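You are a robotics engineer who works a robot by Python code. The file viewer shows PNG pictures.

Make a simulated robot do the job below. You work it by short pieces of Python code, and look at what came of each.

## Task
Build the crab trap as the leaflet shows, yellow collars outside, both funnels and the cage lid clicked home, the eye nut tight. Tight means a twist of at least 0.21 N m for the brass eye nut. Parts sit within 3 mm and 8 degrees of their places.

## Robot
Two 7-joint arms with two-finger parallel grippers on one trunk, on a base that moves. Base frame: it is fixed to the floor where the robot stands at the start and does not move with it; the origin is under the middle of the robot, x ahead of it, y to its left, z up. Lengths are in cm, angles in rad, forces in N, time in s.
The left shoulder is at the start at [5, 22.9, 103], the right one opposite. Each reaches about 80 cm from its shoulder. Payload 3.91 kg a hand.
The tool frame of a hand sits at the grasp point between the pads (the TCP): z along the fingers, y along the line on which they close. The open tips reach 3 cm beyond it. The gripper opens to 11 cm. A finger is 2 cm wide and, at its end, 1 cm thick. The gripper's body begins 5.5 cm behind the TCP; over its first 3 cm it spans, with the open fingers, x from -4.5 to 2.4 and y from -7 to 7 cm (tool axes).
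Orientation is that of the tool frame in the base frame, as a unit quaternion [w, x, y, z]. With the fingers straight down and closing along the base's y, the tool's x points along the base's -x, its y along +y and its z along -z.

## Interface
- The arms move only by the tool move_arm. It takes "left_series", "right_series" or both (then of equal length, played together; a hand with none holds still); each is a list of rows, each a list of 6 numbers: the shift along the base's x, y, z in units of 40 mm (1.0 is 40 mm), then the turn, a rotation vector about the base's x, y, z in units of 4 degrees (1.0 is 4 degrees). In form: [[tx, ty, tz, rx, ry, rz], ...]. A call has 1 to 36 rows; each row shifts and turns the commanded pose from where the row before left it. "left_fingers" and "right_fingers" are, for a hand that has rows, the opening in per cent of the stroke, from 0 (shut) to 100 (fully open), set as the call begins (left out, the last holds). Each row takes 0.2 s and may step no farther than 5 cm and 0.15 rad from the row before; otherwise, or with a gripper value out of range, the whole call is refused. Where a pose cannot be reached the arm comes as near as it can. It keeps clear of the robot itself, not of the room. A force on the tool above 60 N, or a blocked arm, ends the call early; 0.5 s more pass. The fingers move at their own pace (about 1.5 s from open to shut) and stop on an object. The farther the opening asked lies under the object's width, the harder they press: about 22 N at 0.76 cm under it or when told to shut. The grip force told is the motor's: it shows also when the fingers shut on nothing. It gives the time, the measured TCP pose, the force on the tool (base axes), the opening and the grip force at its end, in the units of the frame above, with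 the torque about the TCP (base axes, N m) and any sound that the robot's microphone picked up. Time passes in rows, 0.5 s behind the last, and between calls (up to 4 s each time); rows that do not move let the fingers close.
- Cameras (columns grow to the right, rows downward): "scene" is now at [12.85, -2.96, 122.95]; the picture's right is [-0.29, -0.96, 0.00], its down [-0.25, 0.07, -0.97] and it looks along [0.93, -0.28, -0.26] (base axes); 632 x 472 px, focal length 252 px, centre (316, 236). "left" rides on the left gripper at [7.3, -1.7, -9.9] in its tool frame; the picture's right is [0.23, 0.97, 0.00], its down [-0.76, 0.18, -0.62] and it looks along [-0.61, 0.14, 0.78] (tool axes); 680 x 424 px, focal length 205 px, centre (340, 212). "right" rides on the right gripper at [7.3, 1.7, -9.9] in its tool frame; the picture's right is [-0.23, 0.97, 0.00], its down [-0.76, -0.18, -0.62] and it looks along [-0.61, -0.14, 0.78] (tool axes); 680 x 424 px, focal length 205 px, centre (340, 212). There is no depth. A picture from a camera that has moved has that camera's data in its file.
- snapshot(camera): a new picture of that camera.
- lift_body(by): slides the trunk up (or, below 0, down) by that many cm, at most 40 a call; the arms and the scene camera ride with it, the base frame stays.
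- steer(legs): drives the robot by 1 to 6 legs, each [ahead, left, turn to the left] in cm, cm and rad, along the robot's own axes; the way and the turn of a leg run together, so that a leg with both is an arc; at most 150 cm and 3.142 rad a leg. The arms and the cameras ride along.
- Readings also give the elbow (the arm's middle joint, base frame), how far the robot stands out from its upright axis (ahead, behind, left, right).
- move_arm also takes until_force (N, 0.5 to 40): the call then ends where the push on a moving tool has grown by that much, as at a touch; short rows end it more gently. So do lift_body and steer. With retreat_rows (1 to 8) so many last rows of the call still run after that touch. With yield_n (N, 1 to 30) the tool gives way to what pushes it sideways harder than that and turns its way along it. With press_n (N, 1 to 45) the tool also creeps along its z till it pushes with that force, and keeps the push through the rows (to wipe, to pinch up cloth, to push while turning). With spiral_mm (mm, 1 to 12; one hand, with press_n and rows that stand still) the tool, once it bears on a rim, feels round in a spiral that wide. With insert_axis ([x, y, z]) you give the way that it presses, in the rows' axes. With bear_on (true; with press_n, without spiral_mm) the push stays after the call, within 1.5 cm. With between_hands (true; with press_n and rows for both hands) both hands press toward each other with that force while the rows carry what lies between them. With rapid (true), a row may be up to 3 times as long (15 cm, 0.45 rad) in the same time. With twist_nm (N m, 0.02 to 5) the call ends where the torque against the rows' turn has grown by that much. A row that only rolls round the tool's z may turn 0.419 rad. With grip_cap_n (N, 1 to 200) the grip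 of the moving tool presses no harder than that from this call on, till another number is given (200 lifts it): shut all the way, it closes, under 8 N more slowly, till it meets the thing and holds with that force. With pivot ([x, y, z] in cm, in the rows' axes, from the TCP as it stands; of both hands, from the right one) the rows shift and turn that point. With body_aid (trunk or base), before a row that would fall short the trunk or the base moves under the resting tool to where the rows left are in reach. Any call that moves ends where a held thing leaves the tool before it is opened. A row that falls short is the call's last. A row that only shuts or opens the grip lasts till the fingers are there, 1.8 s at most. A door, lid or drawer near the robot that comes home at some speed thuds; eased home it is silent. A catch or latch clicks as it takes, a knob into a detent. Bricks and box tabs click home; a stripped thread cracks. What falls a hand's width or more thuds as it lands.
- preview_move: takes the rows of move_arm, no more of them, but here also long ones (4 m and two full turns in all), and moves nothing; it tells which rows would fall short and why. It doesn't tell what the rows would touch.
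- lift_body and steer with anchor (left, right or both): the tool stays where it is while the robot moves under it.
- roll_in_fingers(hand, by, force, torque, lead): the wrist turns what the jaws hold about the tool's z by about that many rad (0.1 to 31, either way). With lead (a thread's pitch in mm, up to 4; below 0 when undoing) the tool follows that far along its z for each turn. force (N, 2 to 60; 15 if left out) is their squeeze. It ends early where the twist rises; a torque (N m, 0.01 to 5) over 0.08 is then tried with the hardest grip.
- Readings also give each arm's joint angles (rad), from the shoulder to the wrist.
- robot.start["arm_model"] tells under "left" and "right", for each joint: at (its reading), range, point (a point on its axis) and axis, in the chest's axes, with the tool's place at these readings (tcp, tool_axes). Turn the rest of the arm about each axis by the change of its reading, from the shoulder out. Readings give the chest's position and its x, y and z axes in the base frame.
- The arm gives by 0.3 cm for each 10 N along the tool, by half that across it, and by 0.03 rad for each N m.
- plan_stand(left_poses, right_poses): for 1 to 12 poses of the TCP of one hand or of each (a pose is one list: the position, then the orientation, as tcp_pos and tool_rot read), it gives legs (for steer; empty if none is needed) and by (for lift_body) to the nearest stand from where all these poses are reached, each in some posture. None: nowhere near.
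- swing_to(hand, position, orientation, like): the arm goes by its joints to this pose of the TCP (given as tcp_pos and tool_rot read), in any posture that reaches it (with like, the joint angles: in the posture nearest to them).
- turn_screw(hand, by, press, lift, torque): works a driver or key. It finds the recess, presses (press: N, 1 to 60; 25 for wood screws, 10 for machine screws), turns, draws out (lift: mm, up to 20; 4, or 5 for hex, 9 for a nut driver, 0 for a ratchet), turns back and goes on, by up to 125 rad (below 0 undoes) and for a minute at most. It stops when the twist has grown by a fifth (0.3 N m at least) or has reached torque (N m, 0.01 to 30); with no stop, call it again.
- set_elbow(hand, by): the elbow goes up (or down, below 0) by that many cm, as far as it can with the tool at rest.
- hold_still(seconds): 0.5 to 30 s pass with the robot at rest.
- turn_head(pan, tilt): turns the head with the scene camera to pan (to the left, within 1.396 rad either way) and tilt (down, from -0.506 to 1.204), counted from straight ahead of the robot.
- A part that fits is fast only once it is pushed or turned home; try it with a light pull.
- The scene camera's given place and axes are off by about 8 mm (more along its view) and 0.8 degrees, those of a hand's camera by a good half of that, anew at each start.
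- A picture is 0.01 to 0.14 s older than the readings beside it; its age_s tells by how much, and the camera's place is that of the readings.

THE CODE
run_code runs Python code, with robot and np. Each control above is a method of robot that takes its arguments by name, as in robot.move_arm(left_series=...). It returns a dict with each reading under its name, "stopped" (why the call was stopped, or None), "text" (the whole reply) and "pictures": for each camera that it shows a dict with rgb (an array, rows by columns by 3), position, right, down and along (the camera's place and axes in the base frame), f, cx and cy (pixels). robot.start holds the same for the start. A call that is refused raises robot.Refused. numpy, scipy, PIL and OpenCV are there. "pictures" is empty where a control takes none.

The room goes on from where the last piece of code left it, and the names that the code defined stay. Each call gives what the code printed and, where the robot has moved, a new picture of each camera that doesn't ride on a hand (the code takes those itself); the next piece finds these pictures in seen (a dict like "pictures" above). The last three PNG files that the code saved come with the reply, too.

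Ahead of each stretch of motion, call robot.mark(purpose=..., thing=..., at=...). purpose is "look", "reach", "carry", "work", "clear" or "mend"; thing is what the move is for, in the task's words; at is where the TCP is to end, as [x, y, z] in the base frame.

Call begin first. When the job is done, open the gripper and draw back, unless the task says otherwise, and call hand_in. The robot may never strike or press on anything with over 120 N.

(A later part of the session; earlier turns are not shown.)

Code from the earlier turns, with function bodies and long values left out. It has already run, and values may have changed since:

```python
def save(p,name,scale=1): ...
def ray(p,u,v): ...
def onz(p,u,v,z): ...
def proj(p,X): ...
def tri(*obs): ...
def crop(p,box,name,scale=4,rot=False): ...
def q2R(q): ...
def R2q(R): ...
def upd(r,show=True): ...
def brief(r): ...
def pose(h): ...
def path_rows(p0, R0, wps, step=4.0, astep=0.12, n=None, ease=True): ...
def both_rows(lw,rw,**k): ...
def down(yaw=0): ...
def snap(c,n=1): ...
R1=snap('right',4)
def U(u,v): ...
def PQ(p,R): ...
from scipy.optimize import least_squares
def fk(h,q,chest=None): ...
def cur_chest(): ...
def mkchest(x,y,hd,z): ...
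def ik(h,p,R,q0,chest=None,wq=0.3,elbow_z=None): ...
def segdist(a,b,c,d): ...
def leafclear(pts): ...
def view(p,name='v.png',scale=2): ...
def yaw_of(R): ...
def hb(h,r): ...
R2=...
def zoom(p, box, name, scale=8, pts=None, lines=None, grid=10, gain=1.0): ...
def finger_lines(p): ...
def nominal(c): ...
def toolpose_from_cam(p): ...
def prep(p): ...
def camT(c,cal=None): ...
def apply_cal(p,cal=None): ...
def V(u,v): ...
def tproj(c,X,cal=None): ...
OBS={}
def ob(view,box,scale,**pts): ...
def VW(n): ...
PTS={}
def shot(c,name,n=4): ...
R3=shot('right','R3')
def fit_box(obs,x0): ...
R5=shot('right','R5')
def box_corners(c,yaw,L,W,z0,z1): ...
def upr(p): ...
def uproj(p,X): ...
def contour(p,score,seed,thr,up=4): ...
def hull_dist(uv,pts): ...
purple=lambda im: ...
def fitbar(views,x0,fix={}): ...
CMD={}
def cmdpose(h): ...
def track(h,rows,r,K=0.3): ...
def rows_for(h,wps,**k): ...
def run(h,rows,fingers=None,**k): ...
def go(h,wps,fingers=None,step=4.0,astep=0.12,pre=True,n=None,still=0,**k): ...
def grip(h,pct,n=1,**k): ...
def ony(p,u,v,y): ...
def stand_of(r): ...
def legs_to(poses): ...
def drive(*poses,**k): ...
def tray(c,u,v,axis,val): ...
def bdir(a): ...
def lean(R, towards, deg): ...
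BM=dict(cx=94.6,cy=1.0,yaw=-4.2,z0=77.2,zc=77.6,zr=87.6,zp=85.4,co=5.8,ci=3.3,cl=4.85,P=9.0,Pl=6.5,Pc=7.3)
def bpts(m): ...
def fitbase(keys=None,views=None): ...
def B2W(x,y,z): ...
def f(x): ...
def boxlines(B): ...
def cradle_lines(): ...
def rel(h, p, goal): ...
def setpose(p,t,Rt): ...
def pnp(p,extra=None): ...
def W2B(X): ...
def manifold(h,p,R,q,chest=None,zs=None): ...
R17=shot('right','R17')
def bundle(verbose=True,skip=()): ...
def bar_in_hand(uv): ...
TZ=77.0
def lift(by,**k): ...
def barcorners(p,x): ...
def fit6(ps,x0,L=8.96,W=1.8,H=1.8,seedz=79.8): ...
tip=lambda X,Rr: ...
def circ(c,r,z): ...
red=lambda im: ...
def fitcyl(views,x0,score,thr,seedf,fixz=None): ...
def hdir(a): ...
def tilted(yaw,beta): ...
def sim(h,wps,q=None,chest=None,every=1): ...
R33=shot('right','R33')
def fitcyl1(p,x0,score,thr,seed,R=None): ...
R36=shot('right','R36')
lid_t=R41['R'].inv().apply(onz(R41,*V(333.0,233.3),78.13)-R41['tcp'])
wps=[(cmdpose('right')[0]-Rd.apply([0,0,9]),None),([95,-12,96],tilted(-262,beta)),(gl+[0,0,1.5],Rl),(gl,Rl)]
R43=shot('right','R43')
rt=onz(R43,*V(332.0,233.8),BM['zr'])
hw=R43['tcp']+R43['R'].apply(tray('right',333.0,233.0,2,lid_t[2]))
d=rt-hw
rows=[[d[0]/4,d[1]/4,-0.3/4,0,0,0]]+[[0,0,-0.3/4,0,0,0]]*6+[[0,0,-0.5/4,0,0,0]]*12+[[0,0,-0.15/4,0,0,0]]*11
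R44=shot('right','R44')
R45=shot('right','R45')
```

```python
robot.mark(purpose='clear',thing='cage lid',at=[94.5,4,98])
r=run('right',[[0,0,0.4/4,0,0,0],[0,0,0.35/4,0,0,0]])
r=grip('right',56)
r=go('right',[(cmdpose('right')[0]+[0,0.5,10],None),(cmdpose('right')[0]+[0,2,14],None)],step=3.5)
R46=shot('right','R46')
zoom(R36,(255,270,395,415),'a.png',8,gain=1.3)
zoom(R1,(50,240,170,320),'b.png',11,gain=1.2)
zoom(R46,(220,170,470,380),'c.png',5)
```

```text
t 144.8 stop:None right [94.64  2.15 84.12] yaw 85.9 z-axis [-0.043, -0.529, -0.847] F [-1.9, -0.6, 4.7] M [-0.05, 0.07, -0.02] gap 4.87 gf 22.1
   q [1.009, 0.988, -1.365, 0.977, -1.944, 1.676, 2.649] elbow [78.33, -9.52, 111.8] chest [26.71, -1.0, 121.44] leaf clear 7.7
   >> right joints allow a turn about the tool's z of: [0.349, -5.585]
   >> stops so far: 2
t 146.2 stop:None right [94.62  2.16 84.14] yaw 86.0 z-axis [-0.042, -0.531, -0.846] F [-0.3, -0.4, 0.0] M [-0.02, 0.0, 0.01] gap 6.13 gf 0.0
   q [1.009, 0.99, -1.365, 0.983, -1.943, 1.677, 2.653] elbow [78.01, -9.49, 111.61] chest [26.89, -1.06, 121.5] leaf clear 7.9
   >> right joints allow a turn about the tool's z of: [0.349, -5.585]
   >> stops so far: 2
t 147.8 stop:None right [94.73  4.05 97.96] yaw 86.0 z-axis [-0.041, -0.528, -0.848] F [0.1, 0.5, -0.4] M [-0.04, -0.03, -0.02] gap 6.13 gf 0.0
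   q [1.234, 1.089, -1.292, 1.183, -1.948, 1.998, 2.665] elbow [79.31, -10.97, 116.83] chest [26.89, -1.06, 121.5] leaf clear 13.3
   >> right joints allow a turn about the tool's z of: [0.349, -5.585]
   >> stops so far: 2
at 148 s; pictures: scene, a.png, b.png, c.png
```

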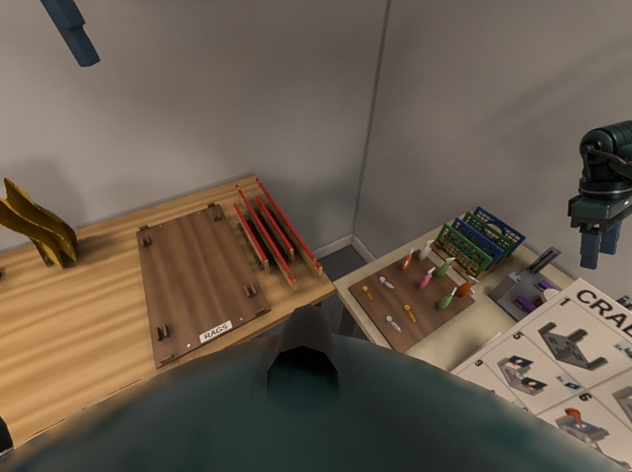

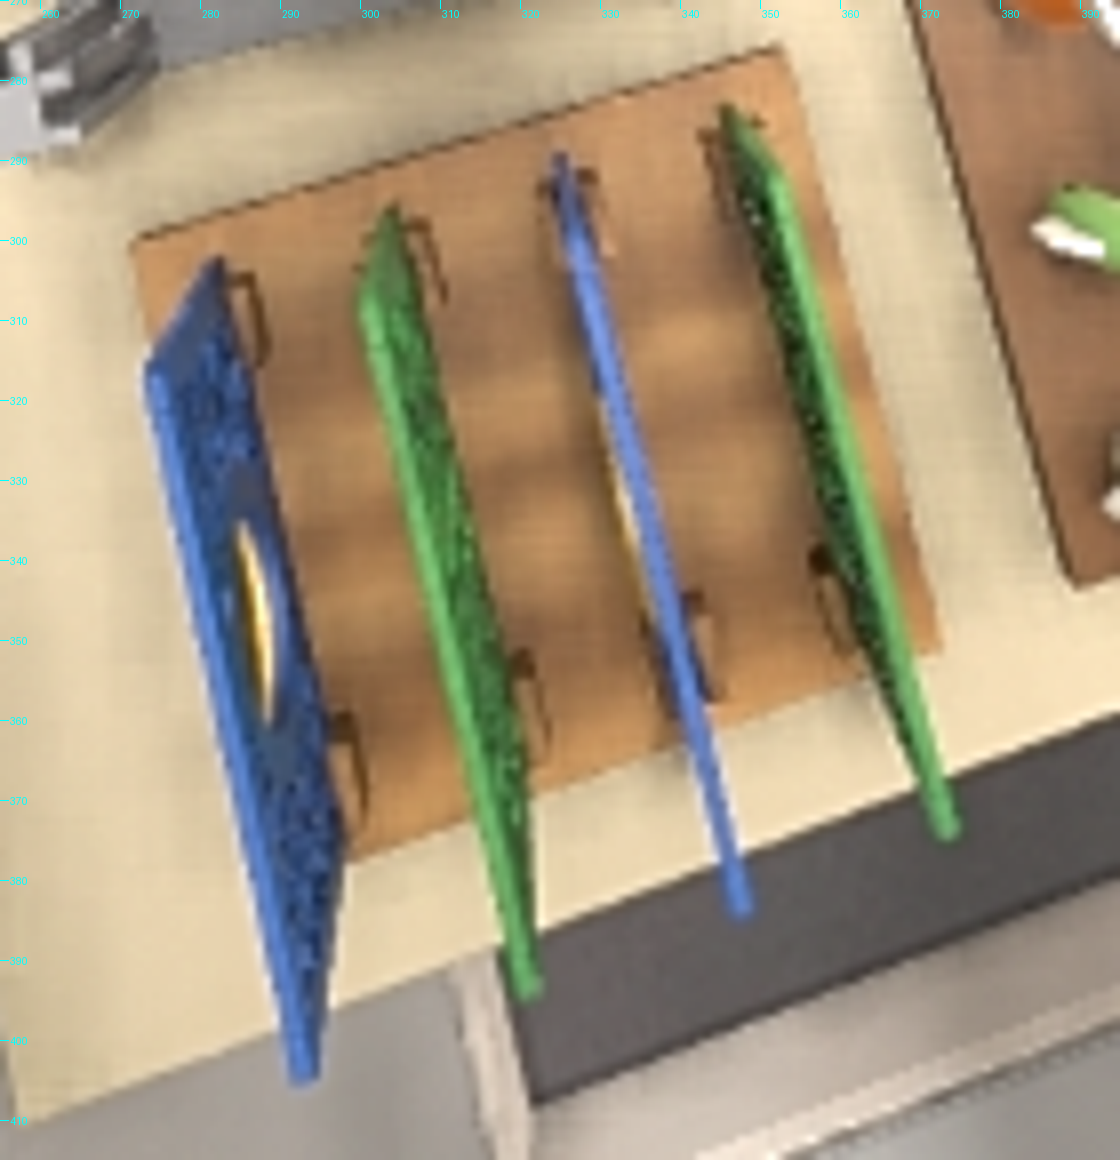

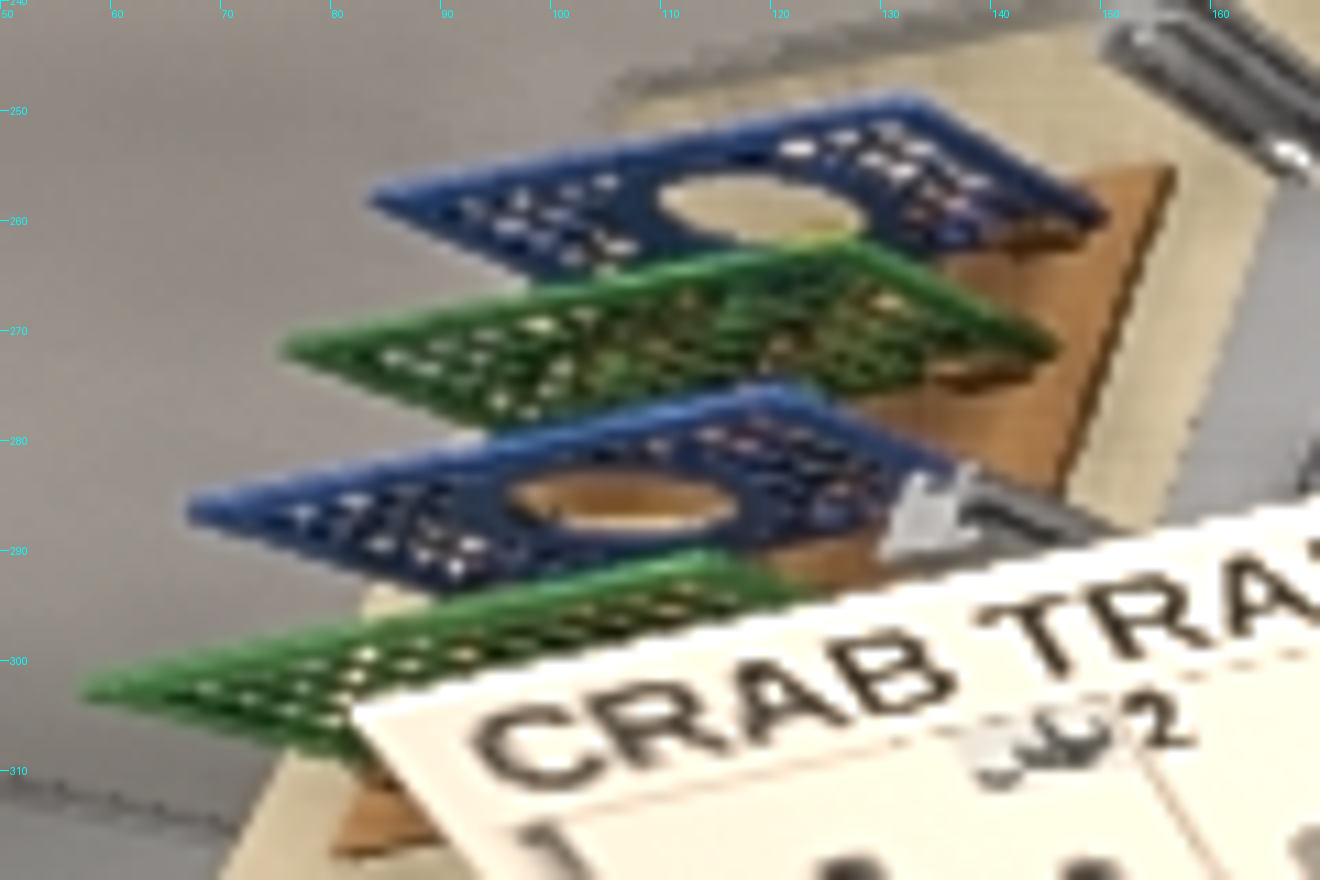

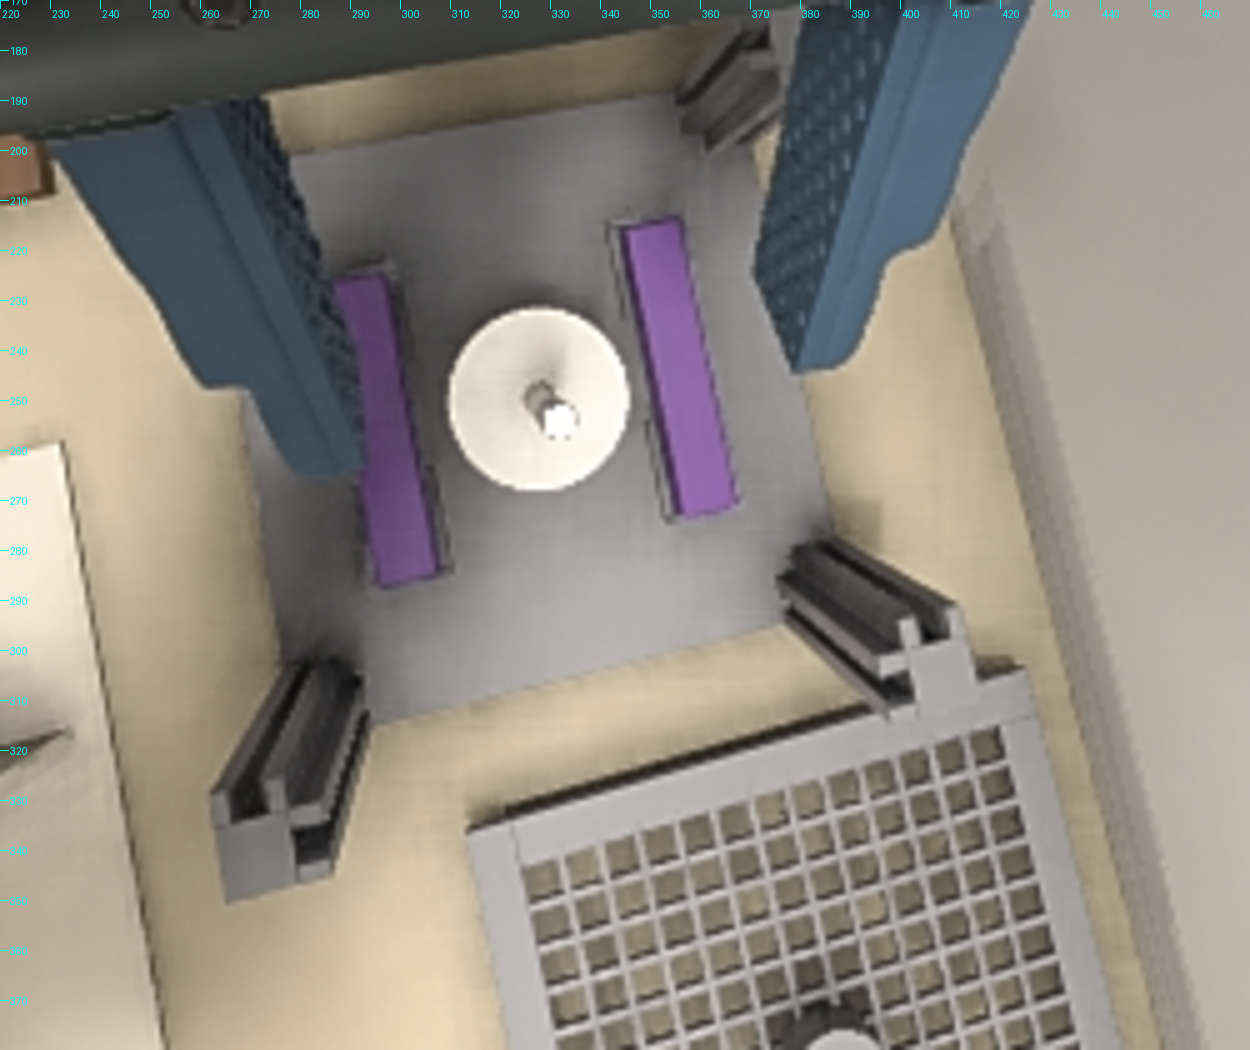

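```python
ob('R36',(255,270),8,bF0=(152,376),g20=(368,308),bN0=(573,228),g10=(777,178),bF1=(302,1078),g21=(526,992),bN1=(740,911),g11=(947,832),rk0=(130,243),rk1=(782,47))
ob('R37',(200,170),5,bN0=(947,990),g10=(1167,930),rk0=(417,903),rk1=(1053,712),pBLo=(262,931),pBLa=(245,797),pBLb=(393,894),pBLc=(338,814),pFLo=(1159,681),pFLa=(1129,566),pFLb=(1056,711),foot=(1090,299))
ob('R30',(0,0),2,bF0=(631,699),g20=(976,598),bN0=(1238,519),pFLo=(1193,296),pBLo=(443,423),foot=(977,372))
ob('R30',(240,170),5,cFL1=(887,241),cFL2=(1011,217))
ob('R1',(50,240),11,bF0=(895,97),g20=(850,243),bN0=(775,388),g10=(715,556),bF1=(378,196),g21=(290,345),bN1=(197,505),g11=(92,688),rk0=(1172,168))
ob('R43',(0,0),2,roofh=(796.5,792),foot=(434,493),roofFL=(621,673))
ob('R46',(220,170),5,rodt=(559,420),pFRo=(227,904),pBRo=(978,700),pFRa=(211,794),pFRb=(335,875),pBRa=(960,604),pBRb=(889,720),roofFL=(467,829),roofBL=(1026,669),foot=(63,441))
ob('R40',(0,0),2,smps=(479,644),disc=(668.5,530),fobb=(634,681),footR=(222,363))
ob('R33',(0,0),2,footR=(955,514),f1=(661,758),scr=(400,444),nrb=(476,523),smp=(926,779))
OBS['smp']=[o for o in OBS['smp'] if o[0]!='R33']
bundle(verbose=['bF0','g20','bN0','g10','bF1','g21','bN1','g11','rk0','rk1','roofh','roofFL','f1','f2']);fitbase()
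for k in['bF0','g20','bN0','g10','bF1','g21','bN1','g11','rk0','rk1','roofh','roofFL']: print(k,W2B(PTS[k]))
orange=lambda im:(im[...,0]-im[...,2])/(im[...,0]+im[...,2]+20)
def funnel_parts(x):
    return [np.r_[circ(x,x[2],TZ),circ(x,x[2],TZ+x[3])],np.r_[circ(x,x[4],TZ+x[3]),circ(x,x[4],TZ+x[5]),circ(x,x[6],TZ+x[7])]]
def fitfun(views,x0):
    cs=[(p,contour(p,orange,uproj(p,[x0[0],x0[1],TZ+2]),0.4)[::3]) for p in views]
    def f(x): return np.concatenate([np.min([hull_dist(uproj(p,B),c) for B in funnel_parts(x)],0) for p,c in cs]+[[(x[5]-1.5)*2]])
    s=least_squares(f,x0,loss='cauchy',f_scale=0.4);print(s.x,'med',np.median(abs(s.fun)).round(2));return s.x
F1=fitfun([R2,R5,R17,R33],[81.4,-57.05,2.8,0.8,2.3,1.5,1.3,5.0])
F2=fitfun([R2,R5,R3],[94.0,-64.5,2.8,0.8,2.3,1.5,1.3,5.0])
zoom(R17,(385,165,470,255),'a.png',10,lines=[circ(F1,F1[2],TZ),circ(F1,F1[2],TZ+F1[3]),circ(F1,F1[4],TZ+F1[3]),circ(F1,F1[4],TZ+F1[5]),circ(F1,F1[6],TZ+F1[7])])
```

```text
right [ 0.3  -0.32 -0.6 ] [-0.13  0.18  0.3 ] sd [0.04 0.02 0.06] [0.06 0.06 0.07]
left [0.3  0.21 0.03] [-0.03  0.63  0.32] sd [0.34 0.28 0.32] [0.21 0.25 0.21] hw,off [0.96 0.08 0.08]
rms 3.86 big {('R3', 'nrb'): [-1.6, 3.0], ('R33', 'nrb'): [-13.4, -69.4], ('R36', 'bN0'): [0.9, 1.4], ('R37', 'bN0'): [1.1, 3.5], ('R5', 'b2a'): [-0.1, -1.2]}
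  bF0 [101.53  14.48  86.42]
  g20 [96.92 14.72 86.12]
  bN0 [92.25 14.98 86.07]
  g10 [87.71 15.1  86.14]
  bF1 [102.33  28.4   86.01]
  g21 [97.69 28.6  86.04]
  bN1 [93.12 28.82 86.05]
  g11 [88.47 29.15 85.92]
  rk0 [103.62  13.43  77.2 ]
  rk1 [85.68 14.2  77.76]
  roofh [ 98.02 -20.54  79.26]
  roofFL [ 89.37 -10.6   78.63]
  f1 [ 81.49 -57.16  81.91]
  f2 [ 94.08 -64.59  81.94]
{'cx': 94.48, 'cy': 1.12, 'yaw': -4.18, 'z0': 77.96, 'zc': 78.43, 'zr': 89.52, 'zp': 86.47, 'co': 5.84, 'ci': 3.36, 'cl': 4.82, 'P': 8.78, 'Pl': 6.5, 'Pc': 7.21} rms 0.46
bF0 [ 6.05 13.83 86.42]
g20 [ 1.44 13.74 86.12]
bN0 [-3.24 13.66 86.07]
g10 [-7.78 13.45 86.14]
bF1 [ 5.83 27.77 86.01]
g21 [ 1.2  27.64 86.04]
bN1 [-3.39 27.53 86.05]
g11 [-8.04 27.52 85.92]
rk0 [ 8.21 12.95 77.2 ]
rk1 [-9.73 12.4  77.76]
roofh [  5.1  -21.34  79.26]
roofFL [ -4.24 -12.07  78.63]
[ 81.46 -57.12   2.72   0.98   2.32   1.5    1.26   4.75] med 0.4
[ 94.01 -64.55   2.7    1.19   2.35   1.5    1.3    4.88] med 0.15
at 148 s; pictures: a.png
```

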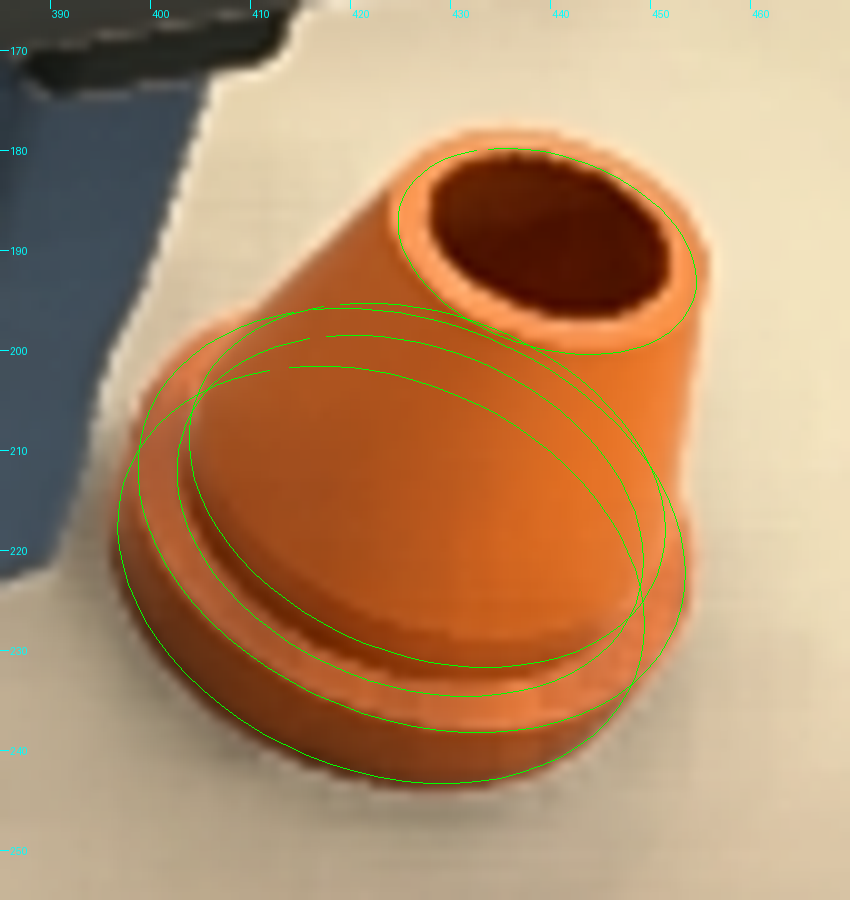

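```python
OBS['nrb']=[o for o in OBS['nrb'] if o[0]!='R33'];OBS['bN0']=[o for o in OBS['bN0'] if o[0]!='R37']
cN=(PTS['bN0']+PTS['bN1'])/2;cF=(PTS['bF0']+PTS['bF1'])/2
ry=np.mean([np.degrees(np.arctan2(*(PTS[a+'1']-PTS[a+'0'])[[1,0]])) for a in('bF','g2','bN','g1')])-90;print(cN,cF,ry)
robot.mark(purpose='reach',thing='blue panel',at=[float(cN[0]),float(cN[1]),87.9])
r=drive((27,10,57))
wps=[([cN[0],cN[1],91.5],down(ry-270))]
sim('right',wps+[([cN[0],cN[1],87.9],down(ry-270)),([cN[0],cN[1],100],down(ry-270)),(B2W(0,8,100),down(BM['yaw']-180)),(B2W(0,8,88.3),down(BM['yaw']-180))])
r=go('right',wps,fingers=22,step=3)
R47=shot('right','R47');view(R47,'r.png')
```

```text
[92.68 21.9  86.06] [101.93  21.44  86.22] -3.295821661707805
t 149.3 stopped: None
  left [25.25, 58.7, 130.94] [0.0, -0.478, 0.878, 0.0] F [0.5, 0.0, 0.7] M [-0.01, 0.04, 0.03] gap 10.99 gf 0.0
  right [94.85, 15.29, 97.79] [-0.204, -0.657, 0.701, -0.187] F [-0.2, 0.6, 0.4] M [-0.01, 0.03, 0.01] gap 6.13 gf 0.1
  >> stops so far: 2
  robot [26.75, 10.11, 0.996] deg 57.1 chest [27.1, 9.89, 121.44] elbows [-0.92, 49.87, 138.63] [79.55, 0.06, 116.75] out [55.2, 29.5, 52.3, 58.8]
  sim [92.68 21.9  91.5 ] err 0.00 0.0 [ 1.03  1.21 -1.19  1.39 -1.73  1.41  2.78] elbow [ 78.95  -4.36 115.55] wrist [ 92.68  21.9  110.5 ] clear 11.9
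  sim [92.68 21.9  87.9 ] err 0.00 0.0 [ 0.97  1.18 -1.21  1.34 -1.74  1.33  2.77] elbow [ 78.81  -3.71 114.36] wrist [ 92.68  21.9  106.9 ] clear 10.3
  sim [ 92.68  21.9  100.  ] err 0.00 0.0 [ 1.17  1.25 -1.12  1.46 -1.7   1.62  2.8 ] elbow [ 79.18  -4.93 117.76] wrist [ 92.68  21.9  119.  ] clear 14.2
  sim [ 95.07   9.1  100.  ] err 0.01 0.0 [ 1.11  1.59 -1.19  1.53 -1.56  1.49  1.02] elbow [ 75.92 -13.94 121.5 ] wrist [ 95.06   9.11 119.  ] clear 17.5
  sim [95.07  9.1  88.3 ] err 0.00 0.0 [ 0.93  1.49 -1.33  1.43 -1.56  1.17  1.  ] elbow [ 76.96 -11.79 119.11] wrist [ 95.07   9.1  107.3 ] clear 13.2
t 151.1 stop:None right [92.74 21.97 91.58] yaw 86.8 z-axis [-0.001, -0.001, -1.0] F [0.0, 0.0, -0.3] M [0.02, 0.03, -0.03] gap 2.46 gf 0.0
   q [1.007, 1.204, -1.152, 1.386, -1.74, 1.426, 2.775] elbow [78.85, -4.27, 115.35] chest [27.1, 9.91, 121.44] leaf clear 11.6
   >> right joints allow a turn about the tool's z of: [0.175, -5.76]
   >> stops so far: 2
at 151 s; pictures: scene, r.png
```

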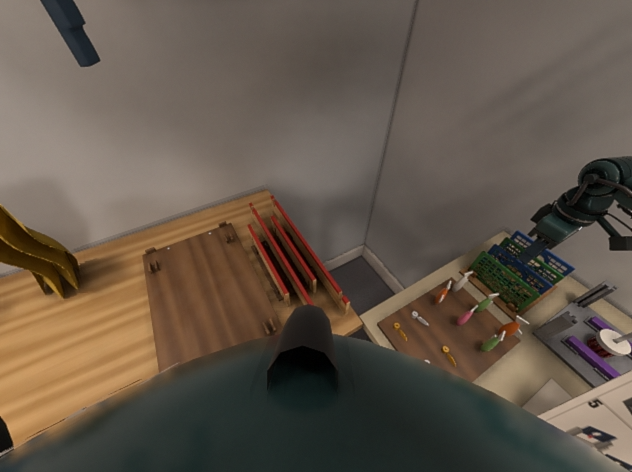

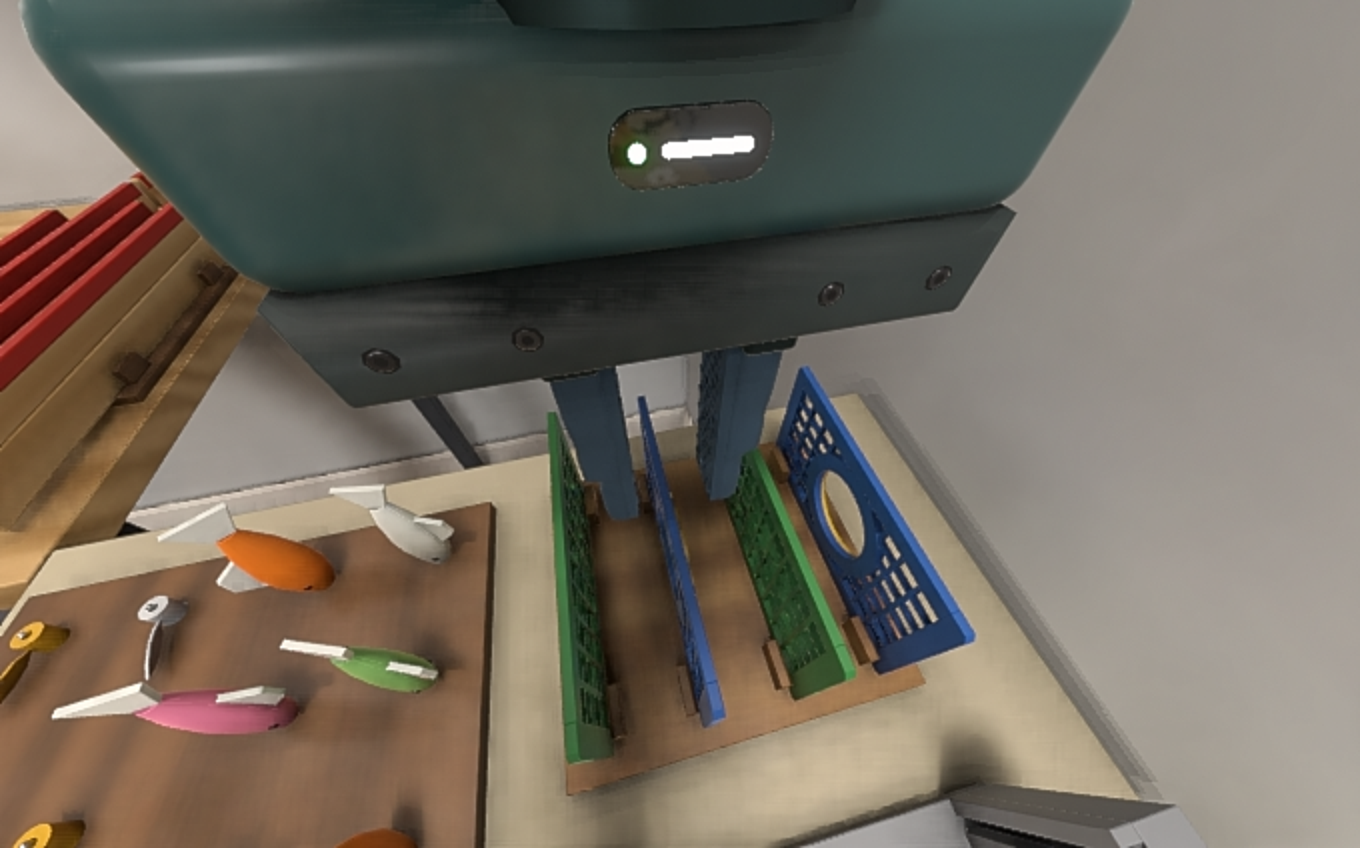

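```python
zoom(R47,(305,185,500,375),'a.png',7,gain=1.4,pts=[PTS[k] for k in['bF0','g20','bN0','bF1','bN1']])
```

```text
at 151 s; pictures: a.png
```

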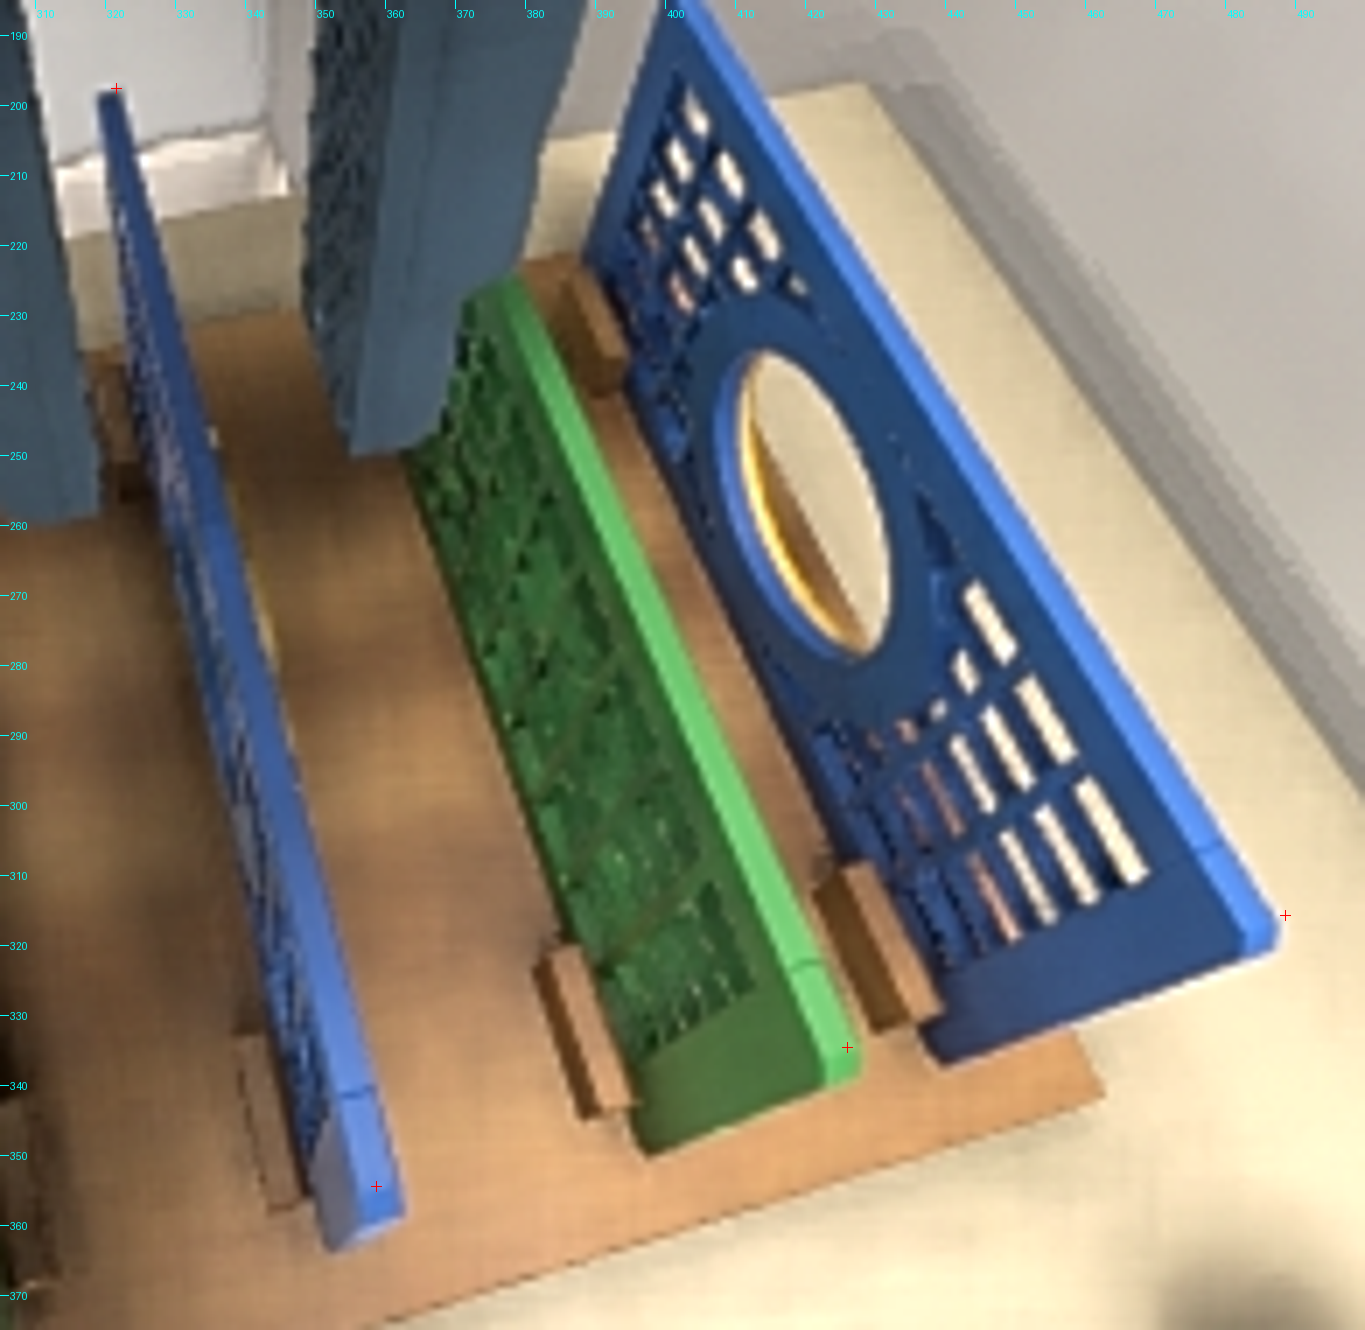

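```python
def onplane(p,u,v,X,n):
    o,d=ray(p,u,v);return o+d*((X-o)@n)/(d@n)
Z=lambda u,v:V(305+u/7,185+v/7)
ob('R47',(305,185),7,bF0=(1258,922),g20=(843,1052),bN0=(376,1186),bN1=(110,92),g21=(507,277),rk0=(1105,1096))
ob('R47',(0,0),2,bF1=(804,368),g10=(573,752),g11=(551,414),rk1=(567,794))
bundle(verbose=['bF0','g20','bN0','g10','bF1','g21','bN1','g11'])
n=hdir(ry);cF=(PTS['bF0']+PTS['bF1'])/2;cN=(PTS['bN0']+PTS['bN1'])/2;X=cF-0.22*n
hp=np.array([onplane(R47,*Z(u,v),X,n) for u,v in[(765,349),(735,365),(713,430),(722,500),(760,585),(800,635),(850,660),(882,635),(892,570),(875,490),(835,405),(800,362)]])
Q=np.c_[(hp-cF)@hdir(ry+90),hp[:,2]]
s=least_squares(lambda x:np.linalg.norm(Q-x[:2],axis=1)-x[2],[0,82,2.3]);print('hole',s.x,s.fun)
for nm,(u,v) in dict(botnear=(945,1068),topnear=(1240,958),topflat=(1240,928),botfar=(582,250)).items():
    x=onplane(R47,*Z(u,v),X,n);print(nm,(x-cF)@hdir(ry+90),x[2])
print(cN,np.degrees(np.arctan2(*(PTS['bN1']-PTS['bN0'])[[1,0]]))-90,R47['tcp'],CMD['right'][0])
```

```text
right [ 0.3  -0.31 -0.59] [-0.08  0.16  0.29] sd [0.03 0.02 0.05] [0.06 0.06 0.07]
left [0.29 0.2  0.03] [-0.02  0.66  0.31] sd [0.34 0.28 0.32] [0.21 0.25 0.21] hw,off [0.96 0.08 0.08]
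rms 1.8 big {('R1', 'g21'): [2.7, -0.4], ('R36', 'bN0'): [0.6, 1.9], ('R36', 'g21'): [-2.8, -0.8], ('R47', 'g21'): [-11.3, -30.5], ('R5', 'b2a'): [-0.1, -1.2]}
  bF0 [101.51  14.48  86.25]
  g20 [96.92 14.74 86.13]
  bN0 [92.3 15.  86.1]
  g10 [87.66 15.23 85.88]
  bF1 [102.29  28.38  85.98]
  g21 [98.21 28.77 85.22]
  bN1 [93.05 28.71 86.21]
  g11 [88.4  29.01 86.06]
hole [-0.01 81.92  2.42] [-0.06 -0.13  0.06  0.14 -0.01 -0.08 -0.05 -0.    0.05  0.03  0.02  0.04]
botnear -7.179496486487142 78.12271468221827
topnear -7.160121140375764 85.94176310061476
topflat -6.933709454501125 86.21266888567894
botfar 7.15036111639014 78.81767734511216
[92.67 21.85 86.15] -3.159234986095356 [92.69 21.91 91.62] [92.7  21.92 91.52]
at 151 s; pictures: none, as the robot has not moved
```

```python
OBS['g21']=[o for o in OBS['g21'] if o[0]!='R47']
def vcirc(c,n,R,zc):
    t=np.cross([0,0,1],n);return np.array([np.r_[c[:2],zc]+R*(np.cos(a)*t+np.sin(a)*np.array([0,0,1])) for a in np.linspace(0,2*np.pi,80)])
zoom(R47,(322,225,362,315),'a.png',14,gain=1.5)
zoom(R47,(322,225,362,315),'b.png',14,gain=1.5,lines=[vcirc(cN+0.42*n,n,R,81.95) for R in(2.8,3.3)])
```

```text
at 151 s; pictures: a.png, b.png
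```

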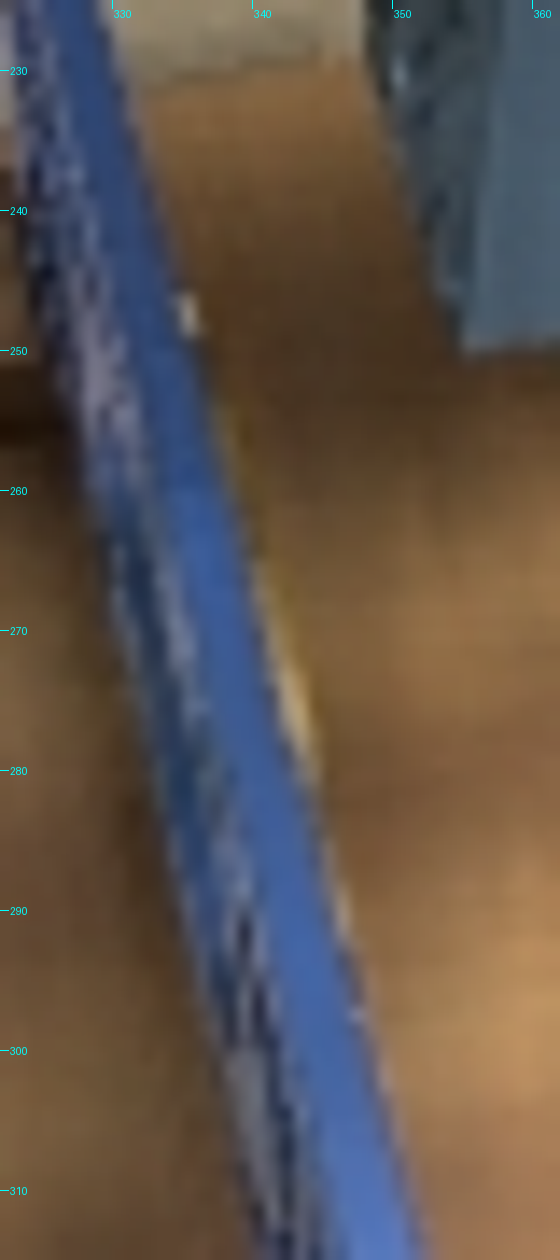

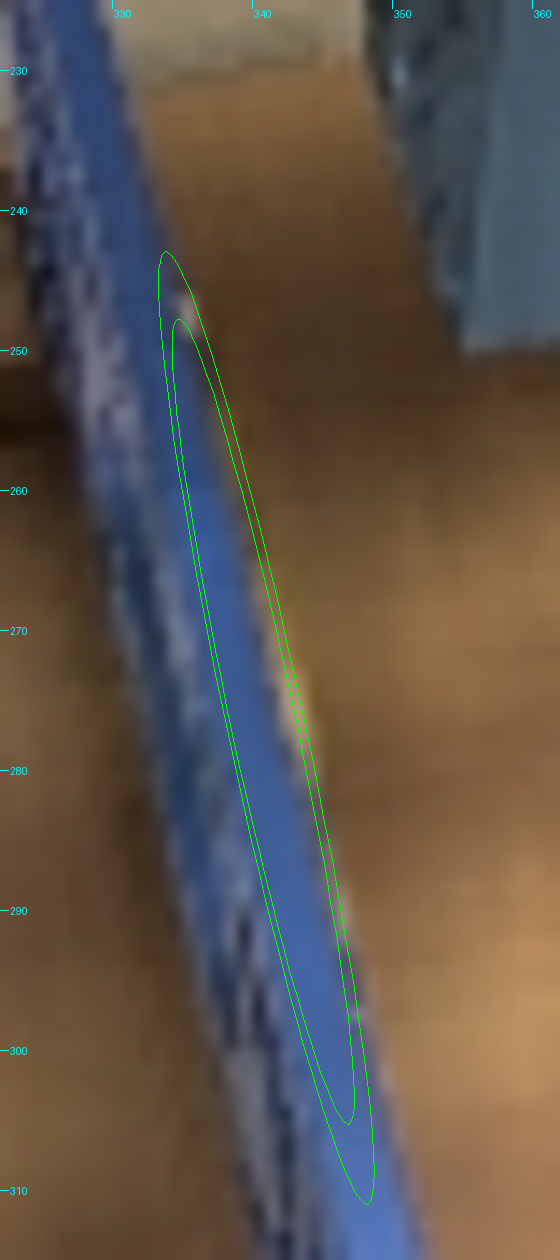

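```python
ry=-3.2
gp=cN+3.6*hdir(ry+90);gp[2]=86.15-1.7+3
g=rel('right',R47,gp)
sim('right',[(g,down(ry-270))])
robot.mark(purpose='reach',thing='blue panel',at=list(map(float,gp)))
r=go('right',[(g+[0,0,2.2],down(ry-270)),(g,down(ry-270))],step=2)
if r:
    r=grip('right',0,n=3)
    R48=shot('right','R48')
    robot.mark(purpose='carry',thing='blue panel',at=list(map(float,B2W(-3.6,8,87.8))))
    r=go('right',[(cmdpose('right')[0]+[0,0,3],None)],step=1.2)
    R49=shot('right','R49');zoom(R48,(270,170,420,380),'a.png',5,gain=1.3);zoom(R49,(270,170,420,380),'b.png',5,gain=1.3)
```

```text
sim [92.89 25.46 87.35] err 0.00 0.0 [ 0.99  1.06 -1.18  1.23 -1.79  1.37  2.76] elbow [ 78.84  -0.3  112.88] wrist [ 92.89  25.46 106.35] clear 9.1
t 152.5 stop:None right [92.87 25.56 87.26] yaw 86.9 z-axis [0.0, 0.006, -1.0] F [-0.1, 0.5, -0.1] M [-0.01, -0.03, 0.0] gap 2.46 gf 0.0
   q [0.988, 1.058, -1.171, 1.229, -1.792, 1.363, 2.761] elbow [78.93, -0.05, 112.82] chest [27.1, 9.91, 121.44] leaf clear 9.1
   >> right joints allow a turn about the tool's z of: [0.175, -5.76]
   >> stops so far: 2
t 153.7 stop:None right [92.83 25.5  87.45] yaw 86.9 z-axis [0.002, 0.004, -1.0] F [-0.1, 0.9, 0.6] M [0.01, 0.05, -0.01] gap 0.3 gf 21.8
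   q [0.988, 1.059, -1.171, 1.232, -1.791, 1.365, 2.761] elbow [78.55, -0.16, 113.03] chest [27.1, 9.91, 121.44] leaf clear 9.1
   >> right joints allow a turn about the tool's z of: [0.175, -5.76]
   >> stops so far: 2
t 154.9 stop:None right [93.06 25.53 90.36] yaw 86.9 z-axis [0.0, 0.006, -1.0] F [-0.4, 0.7, -1.1] M [0.02, 0.01, 0.0] gap 0.3 gf 21.9
   q [1.03, 1.086, -1.154, 1.272, -1.782, 1.429, 2.772] elbow [78.89, -0.92, 113.79] chest [27.11, 9.91, 121.44] leaf clear 10.3
   >> right joints allow a turn about the tool's z of: [0.175, -5.76]
   >> stops so far: 2
at 155 s; pictures: scene, a.png, b.png
```

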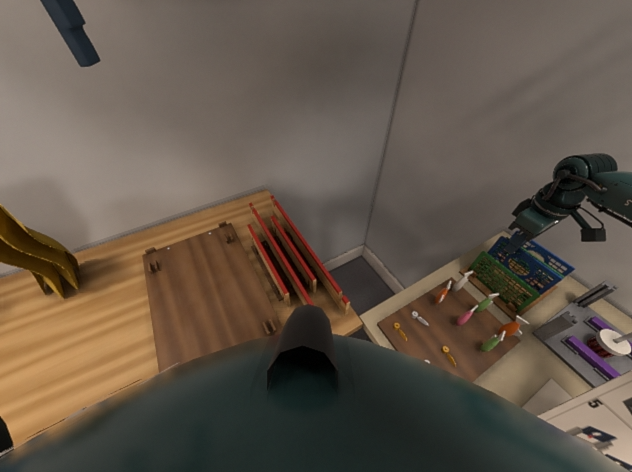

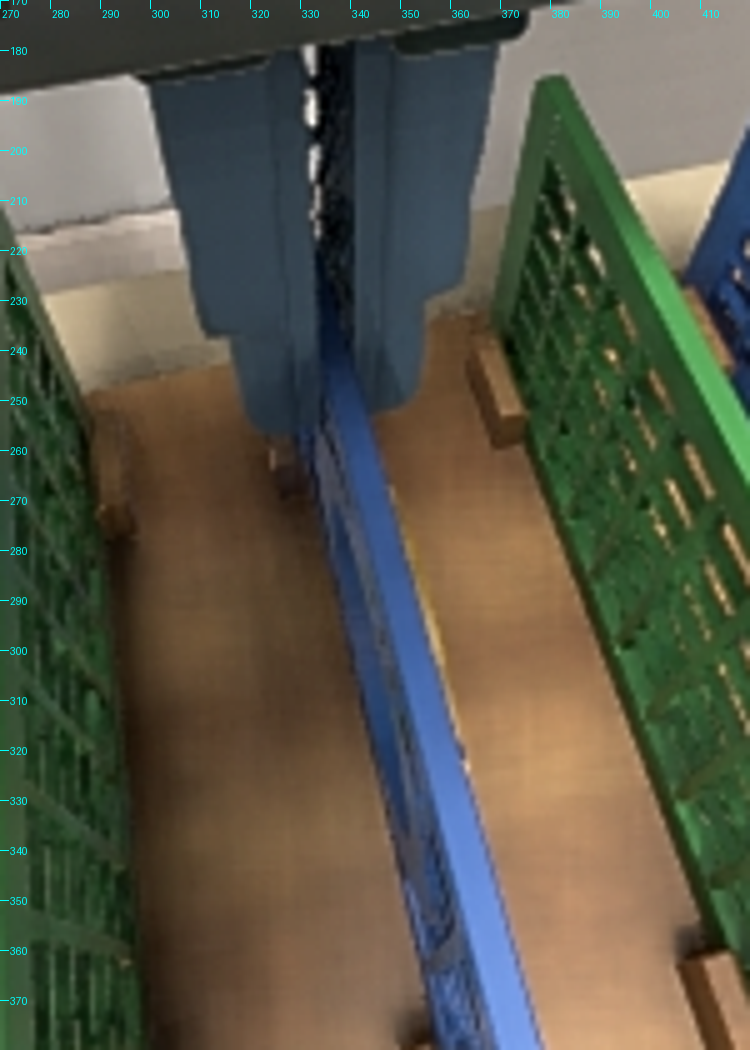

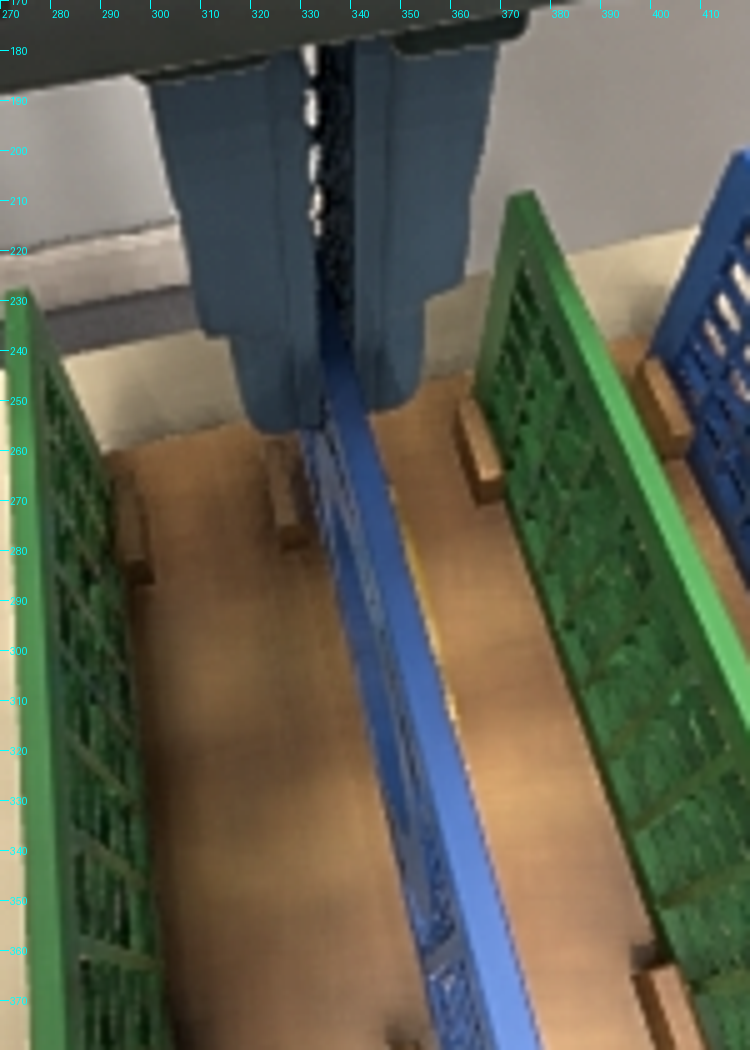

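```python
pan_t=R48['R'].inv().apply(np.array([cN[0],cN[1],77.75])-R48['tcp']);print('panel bottom centre in tool',pan_t);pan_t[1]=0
Rp=down(BM['yaw']-180);gp=B2W(0,8.0,BM['zp']+1.0)-Rp.apply(pan_t);print(gp)
p=cmdpose('right')[0]
r=go('right',[([p[0],p[1],99.5],None),([91.7,14,100],down(-200)),(gp+[0,0,2],Rp),(gp,Rp)],step=3.3)
R50=shot('right','R50');view(R50,'r.png');zoom(R50,(280,230,420,424),'a.png',7,gain=1.3,pts=list(bpts(BM).values()))
```

```text
panel bottom centre in tool [ 3.63 -0.04  9.7 ]
[91.45  9.36 97.17]
t 159.0 stop:None right [91.52  9.41 97.24] yaw 175.8 z-axis [-0.002, 0.004, -1.0] F [-0.5, -0.8, -1.4] M [0.01, 0.02, -0.01] gap 0.3 gf 21.3
   q [0.953, 1.646, -1.155, 1.689, -1.548, 1.363, 1.122] elbow [75.05, -15.04, 122.39] chest [27.11, 9.91, 121.44] leaf clear 17.0
   >> right joints allow a turn about the tool's z of: [1.745, -4.014]
   >> stops so far: 2
at 159 s; pictures: scene, r.png, a.png
```

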